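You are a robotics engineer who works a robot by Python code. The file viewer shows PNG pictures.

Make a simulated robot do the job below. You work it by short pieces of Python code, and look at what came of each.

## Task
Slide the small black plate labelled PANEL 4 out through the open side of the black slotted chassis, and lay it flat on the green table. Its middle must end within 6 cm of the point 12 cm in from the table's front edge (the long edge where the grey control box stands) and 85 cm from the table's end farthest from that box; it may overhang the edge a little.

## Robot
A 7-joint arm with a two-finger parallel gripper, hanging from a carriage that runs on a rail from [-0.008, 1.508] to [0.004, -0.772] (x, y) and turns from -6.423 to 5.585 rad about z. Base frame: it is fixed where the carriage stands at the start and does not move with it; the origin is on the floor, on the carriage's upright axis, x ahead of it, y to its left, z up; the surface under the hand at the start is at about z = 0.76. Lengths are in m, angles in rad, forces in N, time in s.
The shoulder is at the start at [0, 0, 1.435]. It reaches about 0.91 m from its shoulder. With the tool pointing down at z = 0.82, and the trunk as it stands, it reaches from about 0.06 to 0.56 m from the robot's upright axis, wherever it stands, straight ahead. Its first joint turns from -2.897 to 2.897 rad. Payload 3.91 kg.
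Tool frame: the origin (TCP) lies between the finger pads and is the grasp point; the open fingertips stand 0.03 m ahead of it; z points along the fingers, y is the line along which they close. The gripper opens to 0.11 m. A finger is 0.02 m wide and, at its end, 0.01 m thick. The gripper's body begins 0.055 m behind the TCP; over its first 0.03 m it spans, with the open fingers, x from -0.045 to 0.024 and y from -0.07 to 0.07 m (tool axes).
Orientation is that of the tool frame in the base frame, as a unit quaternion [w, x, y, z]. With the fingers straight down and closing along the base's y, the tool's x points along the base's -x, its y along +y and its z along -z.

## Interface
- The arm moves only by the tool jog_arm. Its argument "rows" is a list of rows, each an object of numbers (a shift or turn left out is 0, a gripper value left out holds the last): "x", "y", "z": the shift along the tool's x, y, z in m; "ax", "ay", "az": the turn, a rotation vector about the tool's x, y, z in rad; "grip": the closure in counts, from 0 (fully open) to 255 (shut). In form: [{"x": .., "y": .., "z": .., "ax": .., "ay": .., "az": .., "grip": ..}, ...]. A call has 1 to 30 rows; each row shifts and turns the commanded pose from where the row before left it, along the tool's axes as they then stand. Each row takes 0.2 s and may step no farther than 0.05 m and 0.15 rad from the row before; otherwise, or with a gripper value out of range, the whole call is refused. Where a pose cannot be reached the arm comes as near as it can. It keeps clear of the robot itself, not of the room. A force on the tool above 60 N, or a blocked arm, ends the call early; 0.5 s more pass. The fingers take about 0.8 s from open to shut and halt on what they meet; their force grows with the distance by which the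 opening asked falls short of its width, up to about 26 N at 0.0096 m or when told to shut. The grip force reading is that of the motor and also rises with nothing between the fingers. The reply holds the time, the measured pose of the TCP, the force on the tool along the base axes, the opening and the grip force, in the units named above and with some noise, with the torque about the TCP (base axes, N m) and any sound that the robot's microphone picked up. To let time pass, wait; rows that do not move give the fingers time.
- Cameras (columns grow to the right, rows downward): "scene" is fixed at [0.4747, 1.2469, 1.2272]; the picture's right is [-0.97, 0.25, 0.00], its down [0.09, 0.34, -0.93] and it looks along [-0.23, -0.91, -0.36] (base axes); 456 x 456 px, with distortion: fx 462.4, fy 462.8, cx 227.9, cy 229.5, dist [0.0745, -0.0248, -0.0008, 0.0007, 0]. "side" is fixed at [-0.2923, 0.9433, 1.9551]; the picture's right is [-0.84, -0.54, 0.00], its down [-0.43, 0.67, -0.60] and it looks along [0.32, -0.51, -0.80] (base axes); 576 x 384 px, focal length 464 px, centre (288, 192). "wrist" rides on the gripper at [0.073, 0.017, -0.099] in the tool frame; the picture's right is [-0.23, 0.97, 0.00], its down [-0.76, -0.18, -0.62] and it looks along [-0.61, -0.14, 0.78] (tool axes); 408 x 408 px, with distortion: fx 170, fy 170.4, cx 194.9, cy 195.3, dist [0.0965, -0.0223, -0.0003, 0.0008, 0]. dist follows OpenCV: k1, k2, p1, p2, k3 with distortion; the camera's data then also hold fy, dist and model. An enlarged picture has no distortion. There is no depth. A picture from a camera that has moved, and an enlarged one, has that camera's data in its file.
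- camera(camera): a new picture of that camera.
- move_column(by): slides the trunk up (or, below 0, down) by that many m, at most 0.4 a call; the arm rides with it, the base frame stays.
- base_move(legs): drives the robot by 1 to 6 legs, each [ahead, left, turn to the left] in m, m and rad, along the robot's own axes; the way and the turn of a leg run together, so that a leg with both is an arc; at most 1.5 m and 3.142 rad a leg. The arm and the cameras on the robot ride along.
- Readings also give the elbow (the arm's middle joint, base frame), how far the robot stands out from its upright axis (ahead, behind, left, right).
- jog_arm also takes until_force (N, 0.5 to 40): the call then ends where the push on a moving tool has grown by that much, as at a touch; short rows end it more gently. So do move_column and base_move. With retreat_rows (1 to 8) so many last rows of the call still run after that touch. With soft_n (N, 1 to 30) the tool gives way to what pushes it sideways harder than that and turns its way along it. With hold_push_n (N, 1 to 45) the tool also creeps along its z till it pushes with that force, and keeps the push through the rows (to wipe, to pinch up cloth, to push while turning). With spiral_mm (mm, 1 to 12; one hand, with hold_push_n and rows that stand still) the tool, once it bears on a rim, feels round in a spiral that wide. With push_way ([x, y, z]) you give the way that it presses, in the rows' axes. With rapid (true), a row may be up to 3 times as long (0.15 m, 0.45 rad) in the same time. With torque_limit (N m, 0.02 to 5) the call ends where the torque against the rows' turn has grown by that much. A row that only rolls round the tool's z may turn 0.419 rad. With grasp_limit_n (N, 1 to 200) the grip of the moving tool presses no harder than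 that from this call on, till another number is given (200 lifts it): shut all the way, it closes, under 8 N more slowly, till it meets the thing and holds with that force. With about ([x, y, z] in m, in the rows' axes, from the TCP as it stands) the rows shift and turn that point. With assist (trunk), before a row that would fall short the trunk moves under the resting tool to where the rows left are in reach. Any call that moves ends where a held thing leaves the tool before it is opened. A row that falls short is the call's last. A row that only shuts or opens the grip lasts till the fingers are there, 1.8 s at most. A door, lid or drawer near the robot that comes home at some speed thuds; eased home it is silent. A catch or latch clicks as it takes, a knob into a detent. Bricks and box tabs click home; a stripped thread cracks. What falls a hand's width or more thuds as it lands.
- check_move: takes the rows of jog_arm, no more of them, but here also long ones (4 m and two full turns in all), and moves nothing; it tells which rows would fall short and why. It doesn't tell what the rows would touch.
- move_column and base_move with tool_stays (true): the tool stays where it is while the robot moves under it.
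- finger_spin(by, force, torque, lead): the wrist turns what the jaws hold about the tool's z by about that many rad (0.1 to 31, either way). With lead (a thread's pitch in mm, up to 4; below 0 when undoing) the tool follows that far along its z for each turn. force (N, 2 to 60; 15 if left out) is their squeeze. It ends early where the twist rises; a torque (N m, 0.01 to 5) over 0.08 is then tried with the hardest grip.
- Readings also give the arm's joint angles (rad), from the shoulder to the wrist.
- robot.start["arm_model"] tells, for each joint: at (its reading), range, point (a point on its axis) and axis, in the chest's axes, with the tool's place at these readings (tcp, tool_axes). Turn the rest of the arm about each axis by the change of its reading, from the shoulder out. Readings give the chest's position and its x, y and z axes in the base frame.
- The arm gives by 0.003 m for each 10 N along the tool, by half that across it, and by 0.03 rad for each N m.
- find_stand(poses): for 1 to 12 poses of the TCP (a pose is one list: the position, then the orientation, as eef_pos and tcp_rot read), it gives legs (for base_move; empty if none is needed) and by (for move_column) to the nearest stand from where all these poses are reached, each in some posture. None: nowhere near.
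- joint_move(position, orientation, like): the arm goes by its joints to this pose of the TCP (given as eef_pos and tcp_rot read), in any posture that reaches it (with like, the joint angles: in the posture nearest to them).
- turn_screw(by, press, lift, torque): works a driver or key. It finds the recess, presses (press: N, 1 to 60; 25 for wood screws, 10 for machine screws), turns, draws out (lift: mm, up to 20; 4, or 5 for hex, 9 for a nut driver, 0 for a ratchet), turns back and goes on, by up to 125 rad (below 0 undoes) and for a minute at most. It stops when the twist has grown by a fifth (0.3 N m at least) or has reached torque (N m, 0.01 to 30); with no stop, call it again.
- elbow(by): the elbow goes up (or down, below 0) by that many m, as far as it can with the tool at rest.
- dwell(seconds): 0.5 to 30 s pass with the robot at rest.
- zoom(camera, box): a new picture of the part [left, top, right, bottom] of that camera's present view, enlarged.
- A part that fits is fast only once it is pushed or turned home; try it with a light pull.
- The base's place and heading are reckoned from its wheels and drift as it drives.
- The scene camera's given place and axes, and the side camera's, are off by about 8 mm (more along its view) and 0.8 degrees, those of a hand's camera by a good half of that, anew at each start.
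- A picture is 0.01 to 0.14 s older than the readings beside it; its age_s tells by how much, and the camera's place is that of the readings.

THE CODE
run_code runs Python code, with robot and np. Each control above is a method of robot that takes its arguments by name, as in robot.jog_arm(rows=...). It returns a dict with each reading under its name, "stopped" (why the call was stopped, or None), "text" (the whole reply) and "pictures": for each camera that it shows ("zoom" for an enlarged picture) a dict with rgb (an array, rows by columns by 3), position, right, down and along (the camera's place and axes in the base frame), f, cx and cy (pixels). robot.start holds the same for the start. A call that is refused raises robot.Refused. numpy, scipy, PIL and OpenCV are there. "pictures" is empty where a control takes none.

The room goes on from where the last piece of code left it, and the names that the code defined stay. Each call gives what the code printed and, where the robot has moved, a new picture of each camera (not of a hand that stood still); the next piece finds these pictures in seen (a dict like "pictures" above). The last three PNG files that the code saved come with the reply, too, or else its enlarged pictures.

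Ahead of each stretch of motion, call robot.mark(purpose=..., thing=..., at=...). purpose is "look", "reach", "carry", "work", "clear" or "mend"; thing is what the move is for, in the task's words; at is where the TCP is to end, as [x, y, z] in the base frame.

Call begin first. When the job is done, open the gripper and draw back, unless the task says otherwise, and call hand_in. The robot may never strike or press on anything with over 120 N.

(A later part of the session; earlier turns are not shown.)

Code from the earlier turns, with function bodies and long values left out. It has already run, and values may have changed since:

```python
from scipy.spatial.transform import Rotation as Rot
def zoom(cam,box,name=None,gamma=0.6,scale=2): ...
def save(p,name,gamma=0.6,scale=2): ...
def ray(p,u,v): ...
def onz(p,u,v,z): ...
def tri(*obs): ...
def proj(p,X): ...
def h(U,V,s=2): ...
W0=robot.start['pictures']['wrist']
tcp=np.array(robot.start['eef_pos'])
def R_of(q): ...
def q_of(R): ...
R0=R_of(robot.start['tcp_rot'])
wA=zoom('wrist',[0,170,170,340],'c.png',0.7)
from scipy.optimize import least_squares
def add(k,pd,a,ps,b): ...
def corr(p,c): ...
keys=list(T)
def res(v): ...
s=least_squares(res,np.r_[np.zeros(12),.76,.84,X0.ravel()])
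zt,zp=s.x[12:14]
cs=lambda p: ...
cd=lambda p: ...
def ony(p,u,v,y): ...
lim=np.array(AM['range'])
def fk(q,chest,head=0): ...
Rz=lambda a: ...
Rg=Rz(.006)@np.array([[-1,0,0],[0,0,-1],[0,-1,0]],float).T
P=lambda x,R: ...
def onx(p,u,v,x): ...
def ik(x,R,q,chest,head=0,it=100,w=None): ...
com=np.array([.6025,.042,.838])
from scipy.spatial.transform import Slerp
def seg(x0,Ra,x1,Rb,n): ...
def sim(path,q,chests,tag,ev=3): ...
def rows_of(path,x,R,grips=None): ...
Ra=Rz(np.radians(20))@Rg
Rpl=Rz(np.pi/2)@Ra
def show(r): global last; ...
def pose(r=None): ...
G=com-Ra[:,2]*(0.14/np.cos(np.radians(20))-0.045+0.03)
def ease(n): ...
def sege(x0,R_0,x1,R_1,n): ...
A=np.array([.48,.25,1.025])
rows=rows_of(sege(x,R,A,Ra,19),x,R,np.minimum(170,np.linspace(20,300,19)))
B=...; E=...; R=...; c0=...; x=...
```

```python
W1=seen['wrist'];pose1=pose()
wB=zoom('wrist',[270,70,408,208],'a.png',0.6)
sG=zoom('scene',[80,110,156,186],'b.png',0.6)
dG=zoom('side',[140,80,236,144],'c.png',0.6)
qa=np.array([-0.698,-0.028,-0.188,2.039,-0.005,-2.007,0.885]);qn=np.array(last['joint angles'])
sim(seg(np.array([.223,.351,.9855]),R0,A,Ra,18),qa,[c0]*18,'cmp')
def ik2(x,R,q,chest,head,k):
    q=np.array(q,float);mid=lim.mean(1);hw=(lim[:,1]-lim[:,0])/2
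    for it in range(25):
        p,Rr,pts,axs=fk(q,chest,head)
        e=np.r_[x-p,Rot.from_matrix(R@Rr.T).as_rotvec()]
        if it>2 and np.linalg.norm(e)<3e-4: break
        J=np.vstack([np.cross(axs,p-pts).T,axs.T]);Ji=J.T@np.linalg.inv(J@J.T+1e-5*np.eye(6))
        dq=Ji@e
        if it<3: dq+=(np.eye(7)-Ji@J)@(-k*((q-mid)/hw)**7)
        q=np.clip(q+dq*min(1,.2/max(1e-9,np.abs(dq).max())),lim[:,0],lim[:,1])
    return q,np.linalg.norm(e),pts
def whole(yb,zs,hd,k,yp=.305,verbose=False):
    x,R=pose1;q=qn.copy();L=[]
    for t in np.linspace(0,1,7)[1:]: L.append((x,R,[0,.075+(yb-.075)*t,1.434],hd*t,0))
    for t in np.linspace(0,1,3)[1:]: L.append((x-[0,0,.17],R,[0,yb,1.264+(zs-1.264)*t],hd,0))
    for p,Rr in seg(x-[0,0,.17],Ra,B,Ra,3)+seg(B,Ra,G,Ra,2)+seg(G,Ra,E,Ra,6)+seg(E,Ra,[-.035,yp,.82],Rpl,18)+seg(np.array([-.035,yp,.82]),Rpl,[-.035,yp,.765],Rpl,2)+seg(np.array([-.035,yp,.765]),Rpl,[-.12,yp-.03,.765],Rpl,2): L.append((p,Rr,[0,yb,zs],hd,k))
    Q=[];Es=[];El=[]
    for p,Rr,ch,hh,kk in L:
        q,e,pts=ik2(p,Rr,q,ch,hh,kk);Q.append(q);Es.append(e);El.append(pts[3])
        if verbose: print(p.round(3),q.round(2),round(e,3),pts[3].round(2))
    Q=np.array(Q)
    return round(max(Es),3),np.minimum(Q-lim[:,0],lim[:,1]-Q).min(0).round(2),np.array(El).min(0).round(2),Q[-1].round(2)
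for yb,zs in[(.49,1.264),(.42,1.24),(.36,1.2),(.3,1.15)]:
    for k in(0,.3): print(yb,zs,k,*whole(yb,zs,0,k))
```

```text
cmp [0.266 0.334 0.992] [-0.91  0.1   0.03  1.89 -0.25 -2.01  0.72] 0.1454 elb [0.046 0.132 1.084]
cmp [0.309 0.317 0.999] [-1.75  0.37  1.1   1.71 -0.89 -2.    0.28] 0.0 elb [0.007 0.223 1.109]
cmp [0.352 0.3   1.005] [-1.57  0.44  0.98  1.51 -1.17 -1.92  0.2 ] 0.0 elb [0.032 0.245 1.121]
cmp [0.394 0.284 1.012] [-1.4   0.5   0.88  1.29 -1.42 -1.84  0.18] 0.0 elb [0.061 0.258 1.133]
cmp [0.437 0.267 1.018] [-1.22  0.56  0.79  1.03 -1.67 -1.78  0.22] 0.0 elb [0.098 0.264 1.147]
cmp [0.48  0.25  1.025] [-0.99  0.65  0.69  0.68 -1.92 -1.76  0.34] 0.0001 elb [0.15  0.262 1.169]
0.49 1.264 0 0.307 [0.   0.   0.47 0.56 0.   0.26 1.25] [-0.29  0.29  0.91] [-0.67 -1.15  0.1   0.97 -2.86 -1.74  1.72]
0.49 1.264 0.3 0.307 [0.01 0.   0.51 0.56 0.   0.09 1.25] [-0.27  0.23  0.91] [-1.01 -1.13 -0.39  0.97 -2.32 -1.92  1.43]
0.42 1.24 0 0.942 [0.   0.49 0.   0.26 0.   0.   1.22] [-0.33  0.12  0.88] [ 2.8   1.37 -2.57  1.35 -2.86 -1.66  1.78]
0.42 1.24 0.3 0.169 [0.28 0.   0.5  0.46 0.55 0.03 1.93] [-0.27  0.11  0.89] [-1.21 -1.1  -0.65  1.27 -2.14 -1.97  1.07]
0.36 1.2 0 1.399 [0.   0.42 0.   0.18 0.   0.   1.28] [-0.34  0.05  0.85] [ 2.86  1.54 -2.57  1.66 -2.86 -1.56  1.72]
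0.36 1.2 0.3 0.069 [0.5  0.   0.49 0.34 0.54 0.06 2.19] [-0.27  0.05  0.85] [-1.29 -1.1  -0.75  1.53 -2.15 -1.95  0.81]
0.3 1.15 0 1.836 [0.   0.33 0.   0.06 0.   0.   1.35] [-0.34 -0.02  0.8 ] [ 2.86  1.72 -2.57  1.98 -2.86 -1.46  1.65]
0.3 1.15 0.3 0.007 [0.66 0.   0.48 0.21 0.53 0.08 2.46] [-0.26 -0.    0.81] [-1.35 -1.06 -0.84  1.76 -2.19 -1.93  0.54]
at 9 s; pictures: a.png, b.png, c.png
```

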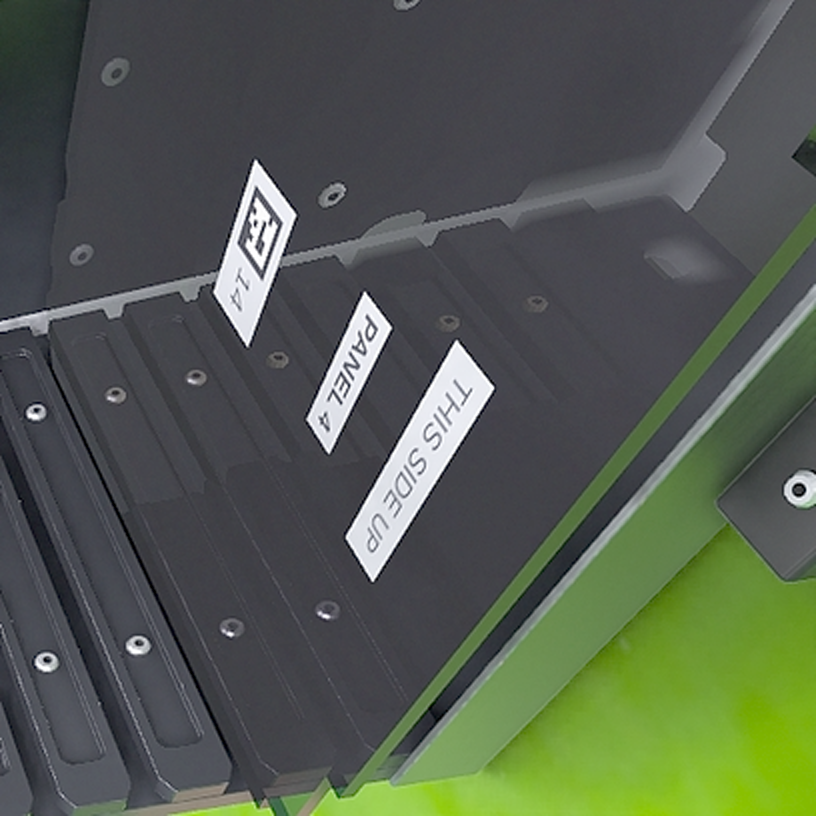

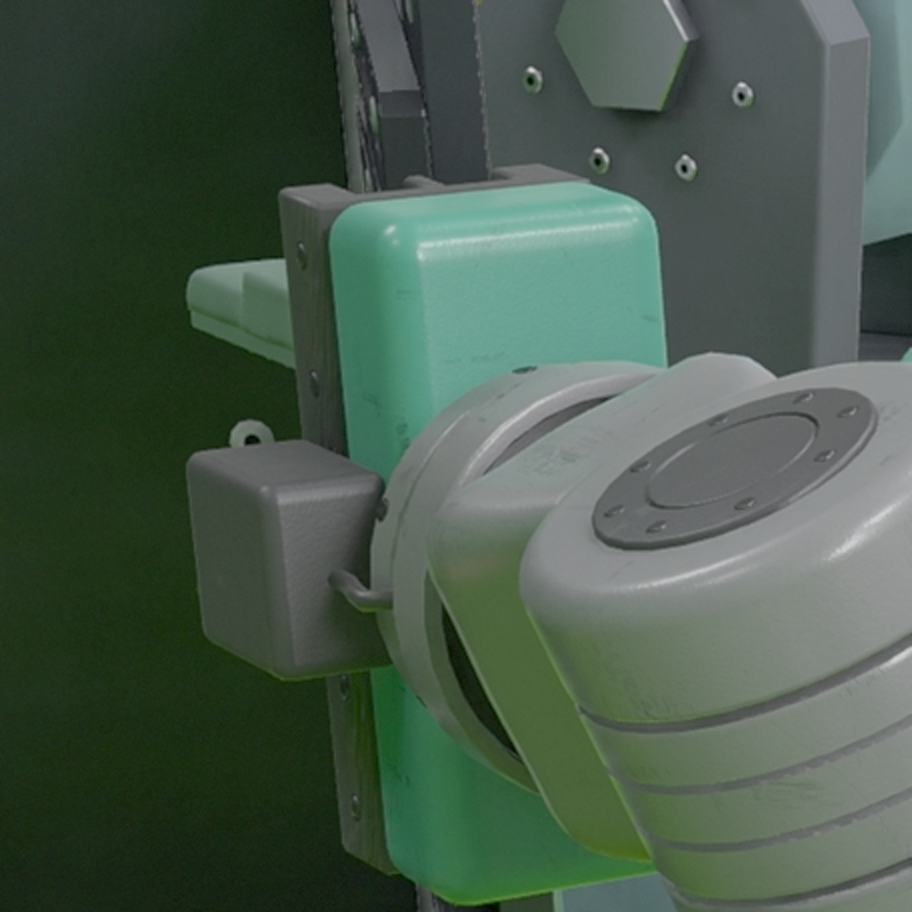

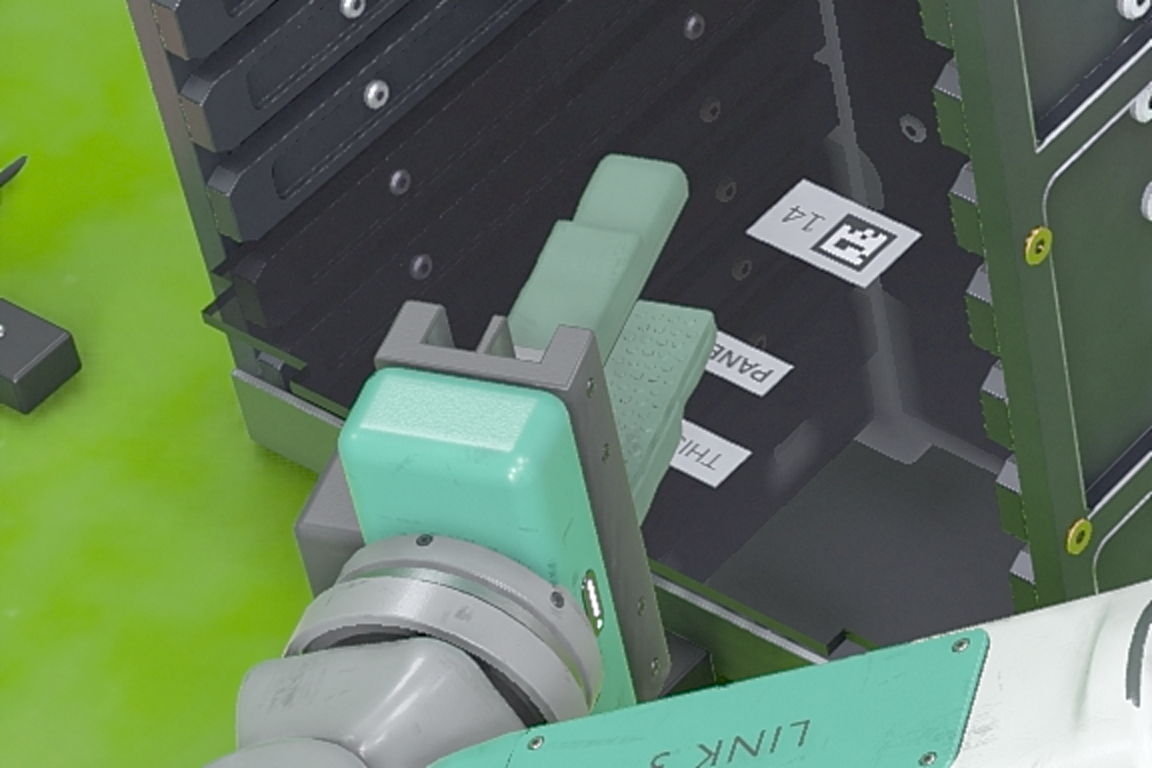

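```python
import time
wr=lambda a:(a+np.pi)%(2*np.pi)-np.pi
pz,Rzz,ptz,axz=fk(np.zeros(7),[0,0,0]);print(pz,Rzz,ptz,axz,sep='\n')
j4s=np.linspace(.22,2.9,400);wz=[];ez=ptz[3]
for j in j4s: wz.append(fk([0,0,0,j,0,0,0],[0,0,0])[2][5])
wz=np.array(wz);ds=np.linalg.norm(wz,axis=1)
Ry=lambda a:Rot.from_rotvec([0,a,0]).as_matrix()
s2=np.sign(axz[1][1]);s4=np.sign(axz[3][1]);s6=np.sign(axz[5][1])
def swivel(x,R,ch,hd=0,n=180):
    w=x-R[:,2]*.205-np.array(ch);d=np.linalg.norm(w)
    if d>ds[0]: return None
    j4=np.interp(d,ds[::-1],j4s[::-1]);w0=np.array([np.interp(j4,j4s,wz[:,i]) for i in range(3)])
    Ra_=Rot.align_vectors([w],[w0])[0];ps=np.linspace(-np.pi,np.pi,n,endpoint=False)
    Rs=Rot.from_rotvec(ps[:,None]*w/d)*Ra_
    e=(Rot.from_rotvec([0,0,-hd])*Rs).as_euler('ZYZ');Q=np.zeros((n,7))
    Q[:,0]=-e[:,0];Q[:,1]=s2*e[:,1];Q[:,2]=-e[:,2];Q[:,3]=j4
    f=Q[:,1]>0;Q[f,0]+=np.pi;Q[f,1]*=-1;Q[f,2]+=np.pi
    e=((Rs*Rot.from_rotvec([0,s4*j4,0])).inv()*Rot.from_matrix(R@Rzz.T)).as_euler('ZYZ')
    Q[:,4]=-e[:,0];Q[:,5]=s6*e[:,1];Q[:,6]=-e[:,2]
    f=Q[:,5]>0;Q[f,4]+=np.pi;Q[f,5]*=-1;Q[f,6]+=np.pi
    Q=wr(Q);m=np.minimum(Q-lim[:,0],lim[:,1]-Q).min(1)
    return Q,m,Rs.apply(ez)+ch
Q,m,el=swivel(*pose1,c0);i=np.argmin(np.linalg.norm(el-last['elbow'],axis=1));print(Q[i],qn)
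for yb,zs in[(.49,1.264),(.42,1.24),(.36,1.2),(.3,1.264),(.2,1.264),(.3,1.33)]:
    print(yb,zs)
    for p,Rr in [(G,Ra),(E,Ra)]+seg(E,Ra,[-.035,.305,.82],Rpl,6)+[(np.array([-.035,.305,.765]),Rpl),(np.array([-.11,.28,.765]),Rpl)]:
        o=swivel(p,Rr,[0,yb,zs])
        if o is None: print('  ',p.round(2),'far');continue
        Q,m,el=o;i=m.argmax();print('  ',p.round(2),(m>0).sum()*2,'deg',m[i].round(2),Q[i].round(2),el[i].round(2))
```

```text
[-0.      0.     -0.9049]
[[-1.     -0.0002  0.    ]
 [-0.0002  1.     -0.    ]
 [-0.     -0.     -1.    ]]
[[ 0.      0.      0.1028]
 [ 0.      0.      0.    ]
 [-0.0001 -0.     -0.1067]
 [ 0.0375 -0.     -0.3556]
 [-0.      0.     -0.4658]
 [-0.     -0.     -0.6999]
 [-0.     -0.     -0.7699]]
[[ 0.      0.     -1.    ]
 [ 0.0001 -1.      0.    ]
 [ 0.      0.     -1.    ]
 [ 0.0002 -1.     -0.    ]
 [-0.     -0.     -1.    ]
 [ 0.0002 -1.      0.    ]
 [ 0.     -0.     -1.    ]]
[ 2.046  -0.7426 -2.0595  0.6688 -2.2344 -1.6716  0.3939] [ 2.063 -0.728 -2.124  0.663 -2.18  -1.688  0.387]
0.49 1.264
   [0.56 0.17 0.84] 142 deg 0.55 [-2.31 -0.59  1.97  0.94 -1.09 -1.3   0.33] [0.17 0.36 0.98]
   [0.56 0.46 0.84] 72 deg 0.54 [ 2.3  -0.61 -2.    0.88 -2.28 -1.24  0.36] [0.17 0.63 0.98]
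   [0.46 0.43 0.84] 158 deg 0.94 [ 1.1  -0.21 -1.18  1.53 -1.83 -1.06  0.14] [0.   0.56 0.91]
   [0.36 0.41 0.83] 184 deg 0.69 [-0.21 -0.46 -0.01  1.86 -1.71 -0.93  0.22] [-0.12  0.46  0.93]
   [0.26 0.38 0.83] 244 deg 0.35 [ 0.15 -0.8   0.03  2.   -2.5  -0.45  1.01] [-0.23  0.52  0.99]
   [0.16 0.36 0.83] 136 deg 0.33 [ 0.9  -0.83  0.26  1.96  2.03 -1.04  2.67] [-0.15  0.67  1.  ]
   [0.06 0.33 0.82] 94 deg 0.31 [ 0.54 -0.84  0.63  1.79  2.19 -1.35  2.68] [-0.22  0.6   1.  ]
   [-0.04  0.3   0.82] 64 deg 0.28 [ 0.22 -0.87  0.91  1.51  2.26 -1.71  2.61] [-0.26  0.52  1.02]
   [-0.04  0.3   0.76] 96 deg 0.31 [ 0.08 -0.83  0.87  1.29  2.3  -1.69  2.44] [-0.25  0.48  1.01]
   [-0.11  0.28  0.76] 78 deg 0.21 [-0.15 -0.95  0.85  1.02  2.52 -1.8   2.24] [-0.27  0.42  1.04]
0.42 1.24
   [0.56 0.17 0.84] 168 deg 0.54 [-2.32 -0.55  1.91  1.12 -1.07 -1.45  0.22] [0.16 0.3  0.94]
   [0.56 0.46 0.84] 64 deg 0.48 [ 2.25 -0.67 -2.08  0.83 -2.24 -1.37  0.32] [0.17 0.58 0.97]
   [0.46 0.43 0.84] 134 deg 0.86 [ 1.27 -0.29 -1.44  1.53 -1.9  -1.15  0.09] [0.01 0.52 0.9 ]
   [0.36 0.41 0.83] 152 deg 0.67 [-0.76 -0.42  0.14  1.89 -1.54 -1.32  0.09] [-0.08  0.34  0.9 ]
   [0.26 0.38 0.83] 182 deg 0.35 [-0.55 -0.8  -0.    2.08 -1.77 -1.01  0.36] [-0.2   0.3   0.97]
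   [0.16 0.36 0.83] 214 deg 0.23 [ 1.88 -0.92  0.08  2.09  1.56 -1.77  2.73] [0.08 0.67 1.  ]
   [0.06 0.33 0.82] 82 deg 0.26 [ 0.92 -0.89  0.5   1.96  2.01 -1.52  2.73] [-0.17  0.61  0.99]
   [-0.04  0.3   0.82] 50 deg 0.24 [ 0.52 -0.92  0.8   1.72  2.16 -1.76  2.66] [-0.24  0.53  1.  ]
   [-0.04  0.3   0.76] 88 deg 0.27 [ 0.39 -0.88  0.75  1.52  2.17 -1.72  2.5 ] [-0.25  0.49  0.99]
   [-0.11  0.28  0.76] 64 deg 0.19 [ 0.2  -0.96  0.84  1.31  2.31 -1.81  2.37] [-0.28  0.45  1.01]
0.36 1.2
   [0.56 0.17 0.84] 152 deg 0.53 [ 2.33 -0.6  -1.77  1.29 -2.29 -0.78  0.18] [0.17 0.48 0.91]
   [0.56 0.46 0.84] 58 deg 0.42 [ 2.19 -0.74 -2.12  0.83 -2.23 -1.47  0.24] [0.17 0.55 0.95]
   [0.46 0.43 0.84] 100 deg 0.78 [ 1.37 -0.37 -1.63  1.55 -1.94 -1.22 -0.  ] [0.01 0.5  0.87]
   [0.36 0.41 0.83] 122 deg 0.62 [-0.63 -0.32 -0.07  1.95 -1.58 -1.38 -0.05] [-0.06  0.32  0.85]
   [0.26 0.38 0.83] 128 deg 0.39 [-1.28 -0.74  0.12  2.17 -1.49 -1.61  0.13] [-0.06  0.16  0.91]
   [0.16 0.36 0.83] 108 deg 0.15 [-1.6  -1.   -0.12  2.22 -1.58 -1.85  0.35] [0.   0.08 0.98]
   [0.06 0.33 0.82] 60 deg 0.2 [ 1.34 -0.96  0.44  2.13  1.86 -1.81  2.8 ] [-0.08  0.62  0.97]
   [-0.04  0.3   0.82] 40 deg 0.15 [ 0.77 -1.    0.73  1.93  2.11 -1.84  2.72] [-0.22  0.54  0.98]
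   [-0.04  0.3   0.76] 66 deg 0.2 [ 0.68 -0.95  0.68  1.75  2.07 -1.81  2.58] [-0.23  0.51  0.97]
   [-0.11  0.28  0.76] 44 deg 0.13 [ 0.49 -1.01  0.8   1.56  2.2  -1.87  2.47] [-0.27  0.47  0.99]
0.3 1.264
   [0.56 0.17 0.84] 174 deg 0.5 [ 2.37 -0.58 -1.88  1.02 -2.35 -1.    0.37] [0.17 0.42 0.97]
   [0.56 0.46 0.84] far
   [0.46 0.43 0.84] 78 deg 0.68 [ 1.6  -0.46 -1.82  1.18 -2.09 -1.33  0.25] [0.04 0.47 0.95]
   [0.36 0.41 0.83] 126 deg 0.79 [ 0.36 -0.35 -0.87  1.64 -1.9  -1.22  0.17] [-0.08  0.36  0.92]
   [0.26 0.38 0.83] 130 deg 0.61 [-0.77 -0.54 -0.18  1.89 -1.71 -1.38  0.22] [-0.11  0.2   0.94]
   [0.16 0.36 0.83] 140 deg 0.36 [-1.29 -0.79 -0.17  1.97 -1.68 -1.63  0.38] [-0.07  0.08  0.99]
   [0.06 0.33 0.82] 114 deg 0.24 [-1.46 -0.91 -0.39  1.92 -1.82 -1.75  0.51] [-0.04  0.04  1.02]
   [-0.04  0.3   0.82] 76 deg 0.19 [-1.47 -0.96 -0.61  1.76 -2.01 -1.8   0.6 ] [-0.05  0.03  1.04]
   [-0.04  0.3   0.76] 136 deg 0.25 [-1.36 -0.89 -0.58  1.55 -2.01 -1.76  0.74] [-0.07  0.05  1.02]
   [-0.11  0.28  0.76] 104 deg 0.2 [-1.12 -0.95 -0.69  1.37 -2.17 -1.81  0.86] [-0.14  0.06  1.03]
0.2 1.264
   [0.56 0.17 0.84] 72 deg 0.54 [ 2.3  -0.61 -2.    0.88 -2.28 -1.24  0.36] [0.17 0.34 0.98]
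   [0.56 0.46 0.84] far
   [0.46 0.43 0.84] 88 deg 0.48 [ 1.83 -0.67 -2.01  0.77 -2.24 -1.52  0.39] [0.09 0.42 0.99]
   [0.36 0.41 0.83] 86 deg 0.7 [ 0.91 -0.44 -1.42  1.4  -2.08 -1.3   0.23] [-0.06  0.34  0.94]
   [0.26 0.38 0.83] 110 deg 0.7 [-0.13 -0.45 -0.73  1.71 -1.93 -1.3   0.21] [-0.13  0.21  0.93]
   [0.16 0.36 0.83] 104 deg 0.55 [-0.88 -0.6  -0.42  1.86 -1.84 -1.46  0.27] [-0.12  0.08  0.95]
   [0.06 0.33 0.82] 100 deg 0.41 [-1.2  -0.74 -0.47  1.87 -1.9  -1.59  0.36] [-0.09  0.01  0.98]
   [-0.04  0.3   0.82] 84 deg 0.33 [-1.31 -0.82 -0.64  1.78 -2.03 -1.66  0.45] [-0.08 -0.03  1.  ]
   [-0.04  0.3   0.76] 128 deg 0.38 [-1.18 -0.78 -0.62  1.57 -2.07 -1.61  0.61] [-0.11 -0.    0.99]
   [-0.11  0.28  0.76] 110 deg 0.3 [-0.98 -0.85 -0.76  1.4  -2.22 -1.69  0.71] [-0.16  0.01  1.01]
0.3 1.33
   [0.56 0.17 0.84] 98 deg 0.22 [ 2.64 -0.65 -1.91  0.56 -2.64 -1.15  0.67] [0.21 0.38 1.05]
   [0.56 0.46 0.84] far
   [0.46 0.43 0.84] 204 deg 0.63 [ 1.82 -0.51 -1.89  0.83 -2.23 -1.38  0.5 ] [0.08 0.47 1.03]
   [0.36 0.41 0.83] 156 deg 0.8 [ 0.61 -0.35 -1.    1.38 -2.04 -1.2   0.4 ] [-0.07  0.39  0.99]
   [0.26 0.38 0.83] 220 deg 0.66 [-0.59 -0.49 -0.26  1.64 -1.81 -1.32  0.42] [-0.12  0.23  1.  ]
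   [0.16 0.36 0.83] 212 deg 0.45 [-1.17 -0.7  -0.19  1.72 -1.72 -1.56  0.54] [-0.09  0.12  1.03]
   [0.06 0.33 0.82] 192 deg 0.32 [-1.33 -0.83 -0.37  1.67 -1.83 -1.68  0.67] [-0.07  0.07  1.06]
   [-0.04  0.3   0.82] 158 deg 0.26 [-1.33 -0.88 -0.57  1.51 -2.02 -1.75  0.78] [-0.08  0.06  1.08]
   [-0.04  0.3   0.76] 170 deg 0.34 [-1.13 -0.82 -0.53  1.24 -2.12 -1.67  0.96] [-0.12  0.09  1.06]
   [-0.11  0.28  0.76] 144 deg 0.27 [-0.84 -0.88 -0.56  1.02 -2.36 -1.73  1.12] [-0.18  0.12  1.08]
at 9 s; pictures: none, as the robot has not moved
```

```python
robot.mark(purpose='reach',thing='black plate labelled PANEL 4',at=[.48,.251,.843])
show(robot.base_move(legs=[[-0.0008,0.35,0.0]],tool_stays=True))
if not last['stopped'] and last['eef_pos'][1]>.24:
    show(robot.move_column(by=-0.184))
```

```text
t: 16.9
eef_pos: [0.4831, 0.2553, 1.0258]
tcp_rot: [0.128, -0.127, 0.696, -0.695]
force: [-0.5, -0.8, -0.7]
moment: [-0.01, -0.06, 0.01]
width: 0.0368
gripper_force: 0.0
joint angles: [2.054, -0.234, -1.864, 1.417, -1.843, -1.056, 0.098]
elbow: [0.0681, 0.4918, 1.0899]
trunk travel left (down, up): [-0.356, 0.224]
robot x, y, heading: [-0.0011, 0.4274, 0.012]
stands out: [0.505, 0.096, 0.13, 0.206]
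chest position: [-0.0028, 0.4266, 1.4334]
chest axes: [[1.0, 0.008, 0.0001], [-0.008, 1.0, -0.0001], [-0.0001, 0.0001, 1.0]]
t: 19.7
eef_pos: [0.4829, 0.2567, 0.8419]
tcp_rot: [0.128, -0.127, 0.696, -0.695]
force: [0.7, 0.5, 0.4]
moment: [-0.03, -0.03, 0.02]
width: 0.0368
gripper_force: 0.0
joint angles: [2.056, -0.232, -1.868, 1.417, -1.84, -1.058, 0.096]
elbow: [0.0736, 0.4936, 0.9042]
trunk travel left (down, up): [-0.172, 0.408]
robot x, y, heading: [-0.0011, 0.4275, 0.012]
stands out: [0.505, 0.096, 0.13, 0.205]
chest position: [-0.0028, 0.4266, 1.2506]
chest axes: [[1.0, 0.0081, 0.0], [-0.0081, 1.0, 0.0], [0.0, 0.0, 1.0]]
at 20 s; pictures: scene, wrist, side
```

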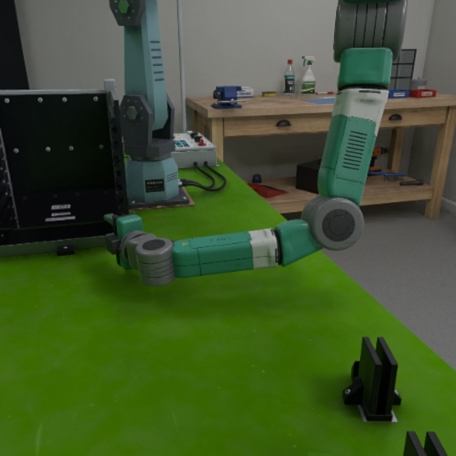

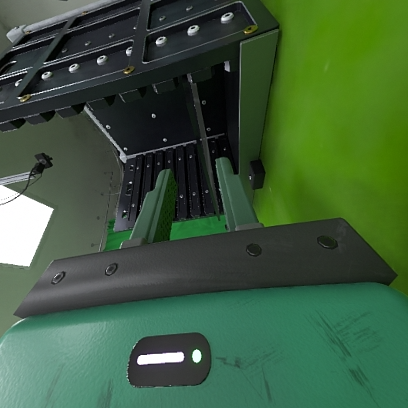

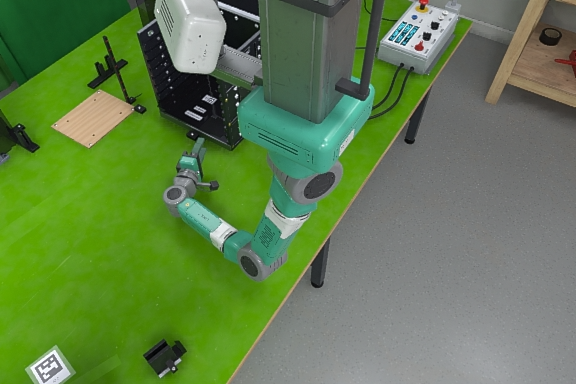

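```python
W2=seen['wrist'];pose2=pose()
wC=zoom('wrist',[120,55,290,225],'a.png',0.55,3)
sI=zoom('scene',[80,190,156,266],'b.png',0.6)
dI=zoom('side',[160,110,256,174],'c.png',0.6)
```

```text
at 20 s; pictures: a.png, b.png, c.png
```

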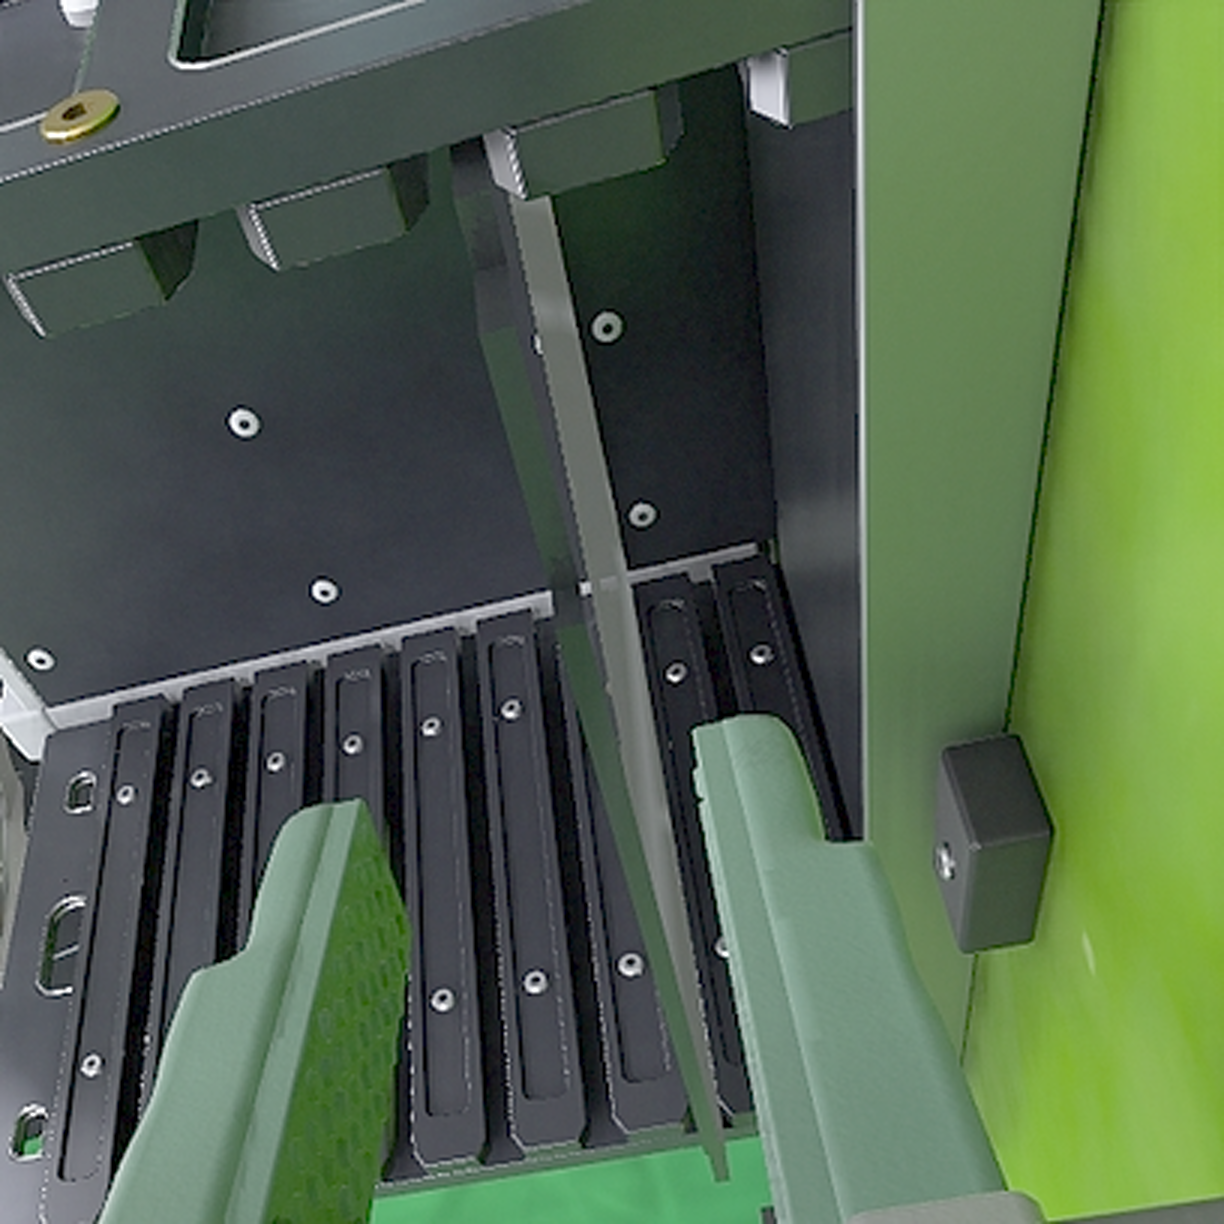

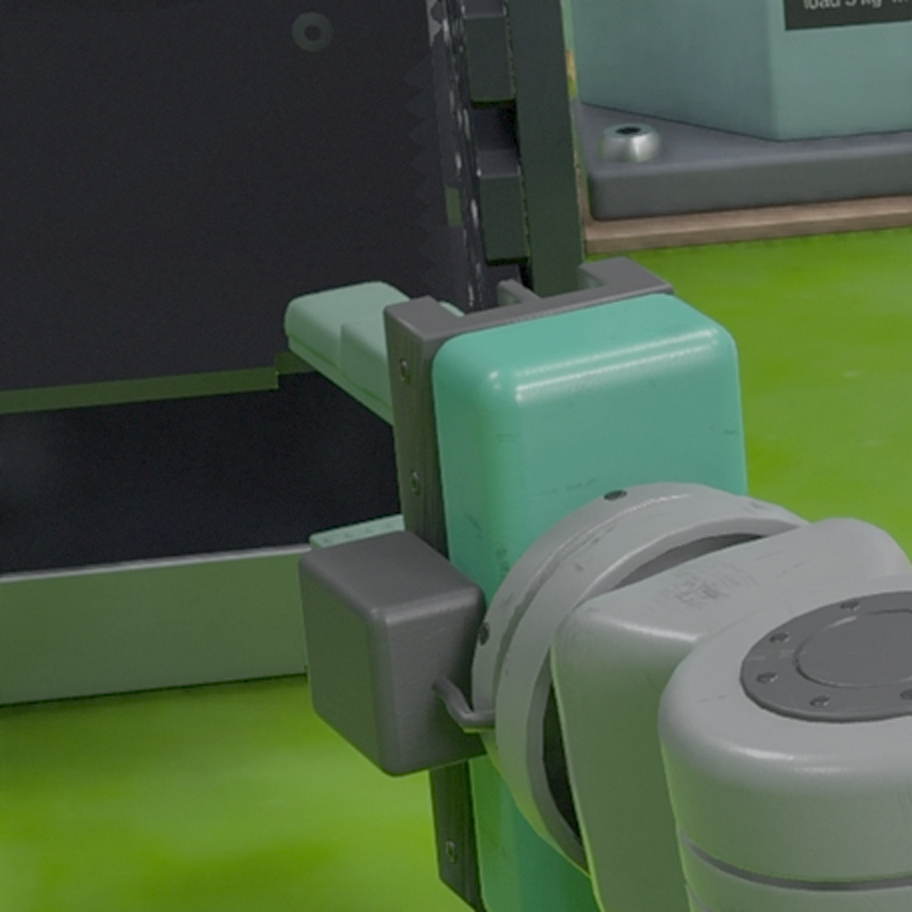

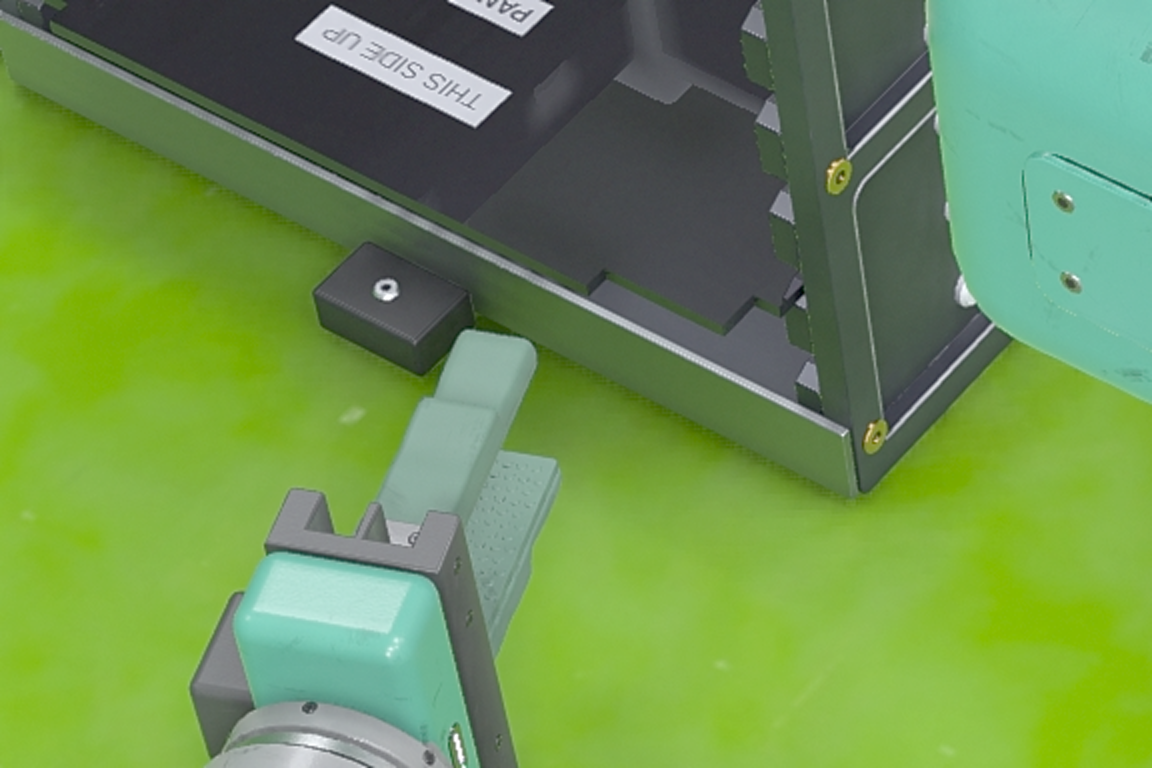

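```python
XS=dict(zip(keys,s.x[14:].reshape(-1,3)))
for (x,R),pd,ps,obs in[(pose1,dG,sG,[((406,301),(279,189),-1),((591,328),(541,164),1)]),(pose2,dI,sI,[((291,490),(383,306),-1),((460,514),(625,258),1)])]:
    for a,b,sg in obs:
        X,e=tri((cd(pd),*h(*a)),(cs(ps),*h(*b)));print(X,X-(x+R@[sg*.0225,-.0548,-.0548]),round(e[0],4))
x,R=pose2
print('base corner',onz(cd(dI),*h(852,497),zt),onz(cd(dI),*h(12,80),zt))
# wrist camera mount from finger tips, then hand pose from the room's points
fin=[(wC,*h(361,799,3),x+R@[.01,-.0184,.03],R),(wC,*h(411,935,3),x+R@[-.01,-.0184,.03],R),(wC,*h(692,727,3),x+R@[.01,.0184,.03],R),
(wA,*h(602,36),tcp+R0@[.01,-.055,.03],R0),(wA,*h(648,121),tcp+R0@[-.01,-.055,.03],R0),(W0,*h(526,298),tcp+R0@[.01,.055,.03],R0),(W0,*h(526,339),tcp+R0@[-.01,.055,.03],R0)]
o2=[(wC,*h(244,423,3),XS['b6']),(wC,*h(323,591,3),XS['b5']),(wC,*h(40,659,3),XS['b1']),(wC,*h(940,862,3),XS['screw']),(wC,*h(557,628,3),XS['tabR']),(wC,*h(479,333,3),XS['cornR']),(wC,*h(1054,828,3),XS['blk_fr_bot']),(wC,*h(1034,942,3),XS['blk_fl_bot'])]
o1=[(wB,*h(457,340),XS['tsu_br']),(wB,*h(495,388),XS['tsu_fr']),(wB,*h(373,582),XS['tsu_fl']),(wB,*h(345,538),XS['tsu_bl']),(wB,*h(255,158),XS['14br']),(wB,*h(297,216),XS['14fr']),(wB,*h(248,347),XS['14fl']),(wB,*h(214,291),XS['14bl']),(wB,*h(799,490),XS['screw'])]
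def cw(p,c,R): return corr(p,np.r_[R@c[:3],R@c[3:6]])
def res2(v):
    c=v[:6];r=list(c[:3]/.004)+list(c[3:]/.008)+list(v[6:9]/.004)+list(v[9:11]/.004)+[v[11]/.008]
    for p,u,w,X,Rr in fin: r+=list((proj(cw(p,c,Rr),X)[0]-[u,w])/p['f']/.003)
    for p,u,w,X in o1: r+=list((proj(cw(p,c,pose1[1]),X+v[6:9])[0]-[u,w])/p['f']/.003)
    for p,u,w,X in o2: r+=list((proj(cw(p,c,R),Rz(v[11])@(X-G)+G+v[6:9]+[v[9],v[10],0])[0]-[u,w])/p['f']/.003)
    return np.array(r)
s2_=least_squares(res2,np.zeros(12));print(s2_.x,s2_.cost);print(s2_.fun.round(1));CW=s2_.x[:6]
```

```text
[0.4812 0.3121 1.0801] [-0.0015  0.0015 -0.0013] 0.0
[0.4394 0.2967 1.0804] [-0.0011  0.0017 -0.001 ] 0.0005
[0.4822 0.317  0.898 ] [-0.0023  0.0012  0.0012] 0.0002
[0.4405 0.3004 0.8978] [-0.0018  0.0006  0.0011] 0.0004
base corner [0.4452 0.1523 0.7622] [0.7603 0.1554 0.7622]
[-0.0006  0.0008  0.0039  0.0003 -0.0009  0.0054  0.0067 -0.0015 -0.0005
 -0.0034  0.0009  0.0008] 37.94494347648749
[-0.2  0.2  1.   0.  -0.1  0.7  1.7 -0.4 -0.1 -0.8  0.2  0.1  2.8 -2.7
  3.2 -1.6  0.4 -2.1 -2.4  0.6 -0.9  1.9 -1.  -0.  -1.8  3.9 -0.2  0.2
  0.7  0.1  0.4 -0.3  0.  -0.8  0.5  0.6  0.9 -0.5  0.5  0.2  0.1  0.5
 -0.8 -0.3 -0.7  0.1 -0.1  0.2  0.   0.5  0.7 -0.4 -0.1  0.4 -0.5  0.1
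 -0.2  0.5 -0.9 -0.9]
at 20 s; pictures: none, as the robot has not moved
```

```python
G=np.array([.5577,.1665,.8375]);pull=np.array([-.007,1,0]);E=G+pull*.28
x,R=pose()
path=sege(x,R,G,Ra,9)
c=robot.check_move(rows=rows_of(path+seg(G,Ra,E,Ra,8),x,R));print(c['text'])
print(robot.check_move(rows=rows_of([(G,Ra),(E,Ra)]+seg(E,Ra,[-.035,.305,.82],Rpl,18)+[(np.array([-.035,.305,.765]),Rpl)],x,R))['text'])
if 'would fall short' not in c:
    robot.mark(purpose='reach',thing='black plate labelled PANEL 4',at=G.tolist())
    show(robot.jog_arm(rows=rows_of(path,x,R)))
    wD=zoom('wrist',[120,100,290,270],'a.png',0.55,2)
    dJ=zoom('side',[150,95,246,159],'b.png',0.6)
```

```text
every row is in reach
would fall short: row 15, 16, 17, 18, 19, 20, 21 (row 15: joint 2, 5 at its end (1 is at the shoulder); short by 0.006 m and 0.017 rad; another posture of the arm reaches the last pose; with assist the robot looks for a place from which the rows are in reach)
t: 21.8
eef_pos: [0.5556, 0.1674, 0.8372]
tcp_rot: [-0.125, 0.124, -0.695, 0.697]
force: [-0.8, -0.1, -0.7]
moment: [-0.01, -0.01, -0.01]
width: 0.0368
gripper_force: 0.0
joint angles: [2.688, -0.501, -2.087, 1.058, -2.238, -0.815, 0.318]
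elbow: [0.1804, 0.4804, 0.9458]
joints allow a turn about the tool's z of: [2.793, -3.491]
trunk travel left (down, up): [-0.172, 0.408]
robot x, y, heading: [-0.0011, 0.4275, 0.012]
stands out: [0.578, 0.096, 0.134, 0.296]
chest position: [-0.0029, 0.4266, 1.2506]
chest axes: [[1.0, 0.0081, 0.0], [-0.0081, 1.0, 0.0], [0.0, 0.0, 1.0]]
at 22 s; pictures: scene, wrist, side, a.png, b.png
```

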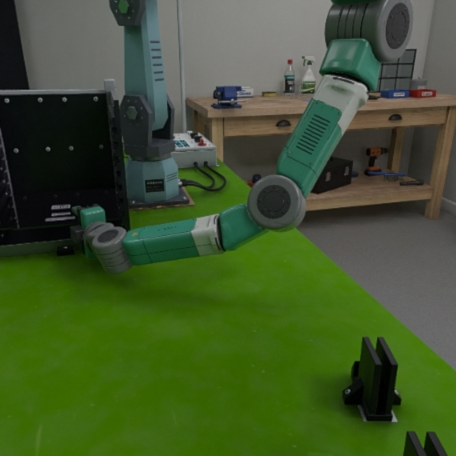

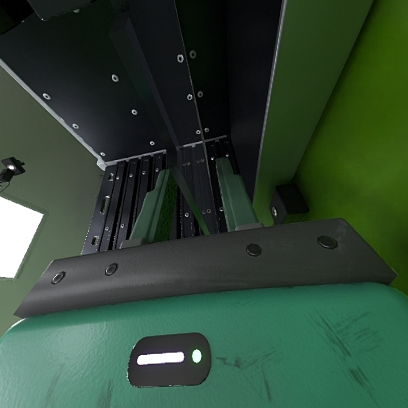

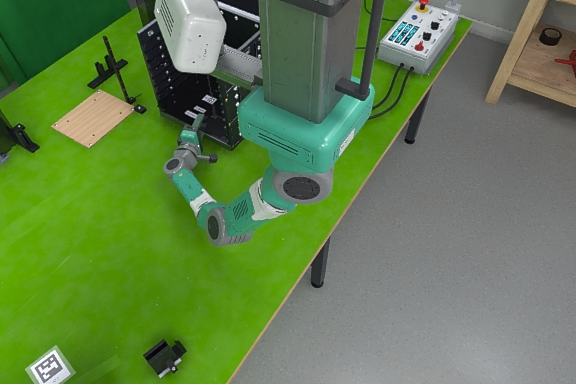

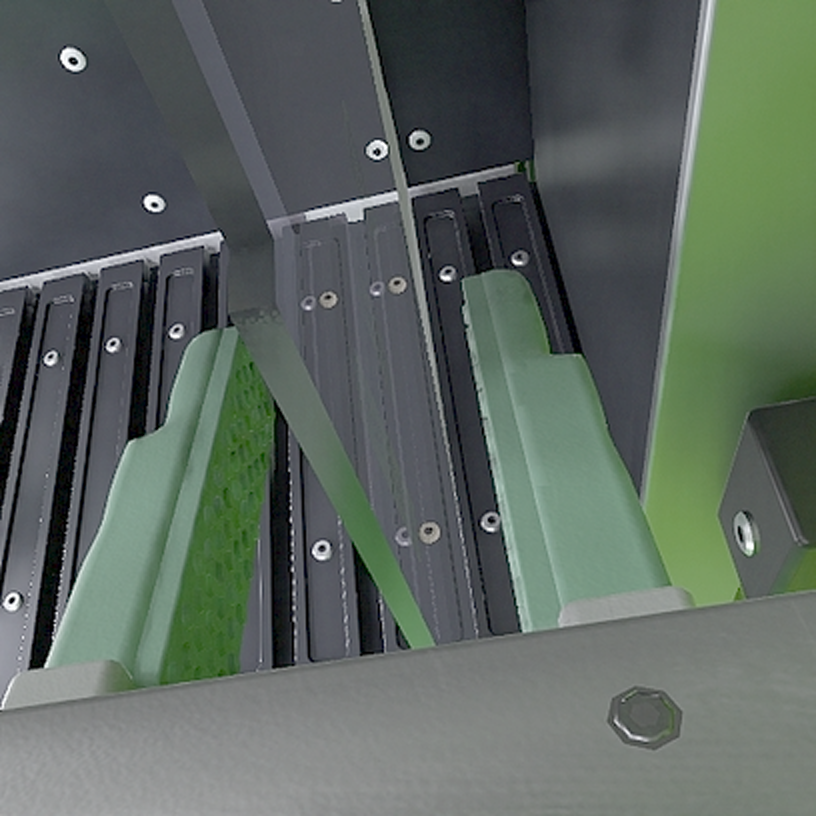

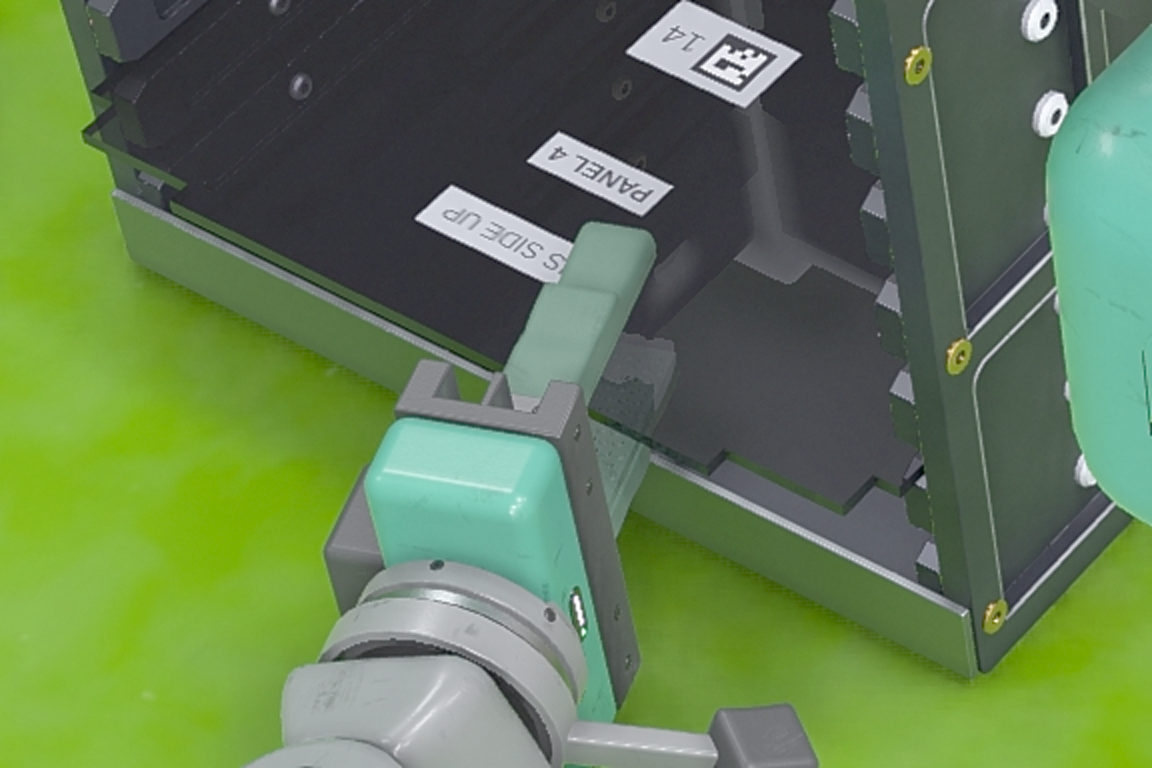

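```python
x,R=pose()
for U,V in[(232,318),(278,312),(408,648),(437,645)]: print(ony(cw(wD,CW,R),*h(U,V),.181))
robot.mark(purpose='reach',thing='black plate labelled PANEL 4',at=x.tolist())
show(robot.jog_arm(rows=[{'grip':255},{},{}]))
poseG=pose()
```

```text
[0.5108 0.181  0.8416]
[0.5113 0.181  0.8373]
[0.6102 0.181  0.8428]
[0.611  0.181  0.8372]
t: 23.0
eef_pos: [0.5557, 0.1674, 0.8373]
tcp_rot: [-0.124, 0.125, -0.695, 0.697]
force: [-0.3, 0.2, 1.0]
mean force: [-0.5, -0.28, 0.38]
moment: [0.1, 0.13, -0.03]
width: 0.0041
gripper_force: 25.7
joint angles: [2.684, -0.501, -2.084, 1.059, -2.234, -0.812, 0.312]
elbow: [0.1804, 0.4804, 0.9458]
joints allow a turn about the tool's z of: [2.793, -3.491]
trunk travel left (down, up): [-0.172, 0.408]
robot x, y, heading: [-0.0011, 0.4274, 0.012]
stands out: [0.578, 0.096, 0.134, 0.296]
chest position: [-0.0029, 0.4265, 1.2506]
chest axes: [[1.0, 0.008, 0.0], [-0.008, 1.0, 0.0], [0.0, 0.0, 1.0]]
at 23 s; pictures: scene, wrist, side
```

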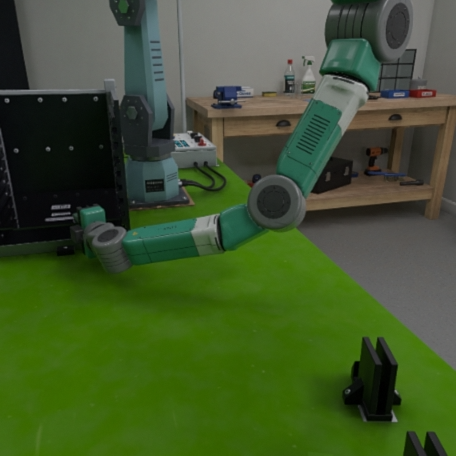

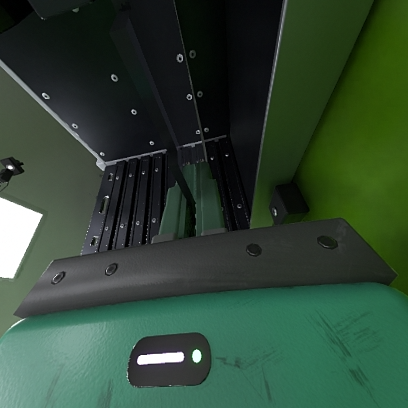

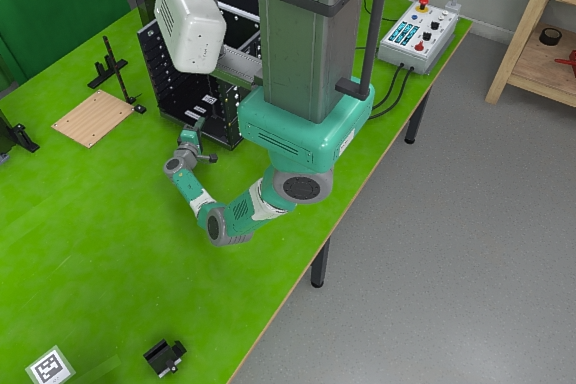

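```python
x,R=pose()
M=x+pull*.20+[0,0,.002]
path=[(x+pull*.20*t+[0,0,.002*min(1,t*5)],R) for t in np.linspace(0,1,21)[1:]]
robot.mark(purpose='work',thing='black plate labelled PANEL 4',at=M.tolist())
show(robot.jog_arm(rows=rows_of(path,x,R),until_force=12))
dK=zoom('side',[110,90,260,190],'a.png',0.6)
sK=zoom('scene',[0,180,150,330],'b.png',0.6)
```

```text
t: 31.6
eef_pos: [0.5552, 0.3665, 0.8391]
tcp_rot: [-0.122, 0.124, -0.696, 0.696]
force: [-0.2, -0.2, -4.8]
moment: [0.41, 0.11, -0.04]
width: 0.0041
gripper_force: 26.0
joint angles: [2.325, -0.559, -2.066, 0.988, -2.18, -1.194, 0.278]
elbow: [0.1618, 0.5554, 0.9593]
joints allow a turn about the tool's z of: [2.793, -3.491]
trunk travel left (down, up): [-0.172, 0.408]
robot x, y, heading: [-0.0011, 0.4274, 0.012]
stands out: [0.58, 0.1, 0.2, 0.1]
chest position: [-0.0031, 0.4266, 1.2502]
chest axes: [[1.0, 0.0081, -0.0003], [-0.0081, 1.0, 0.0], [0.0003, 0.0, 1.0]]
at 32 s; pictures: scene, wrist, side, a.png, b.png
```

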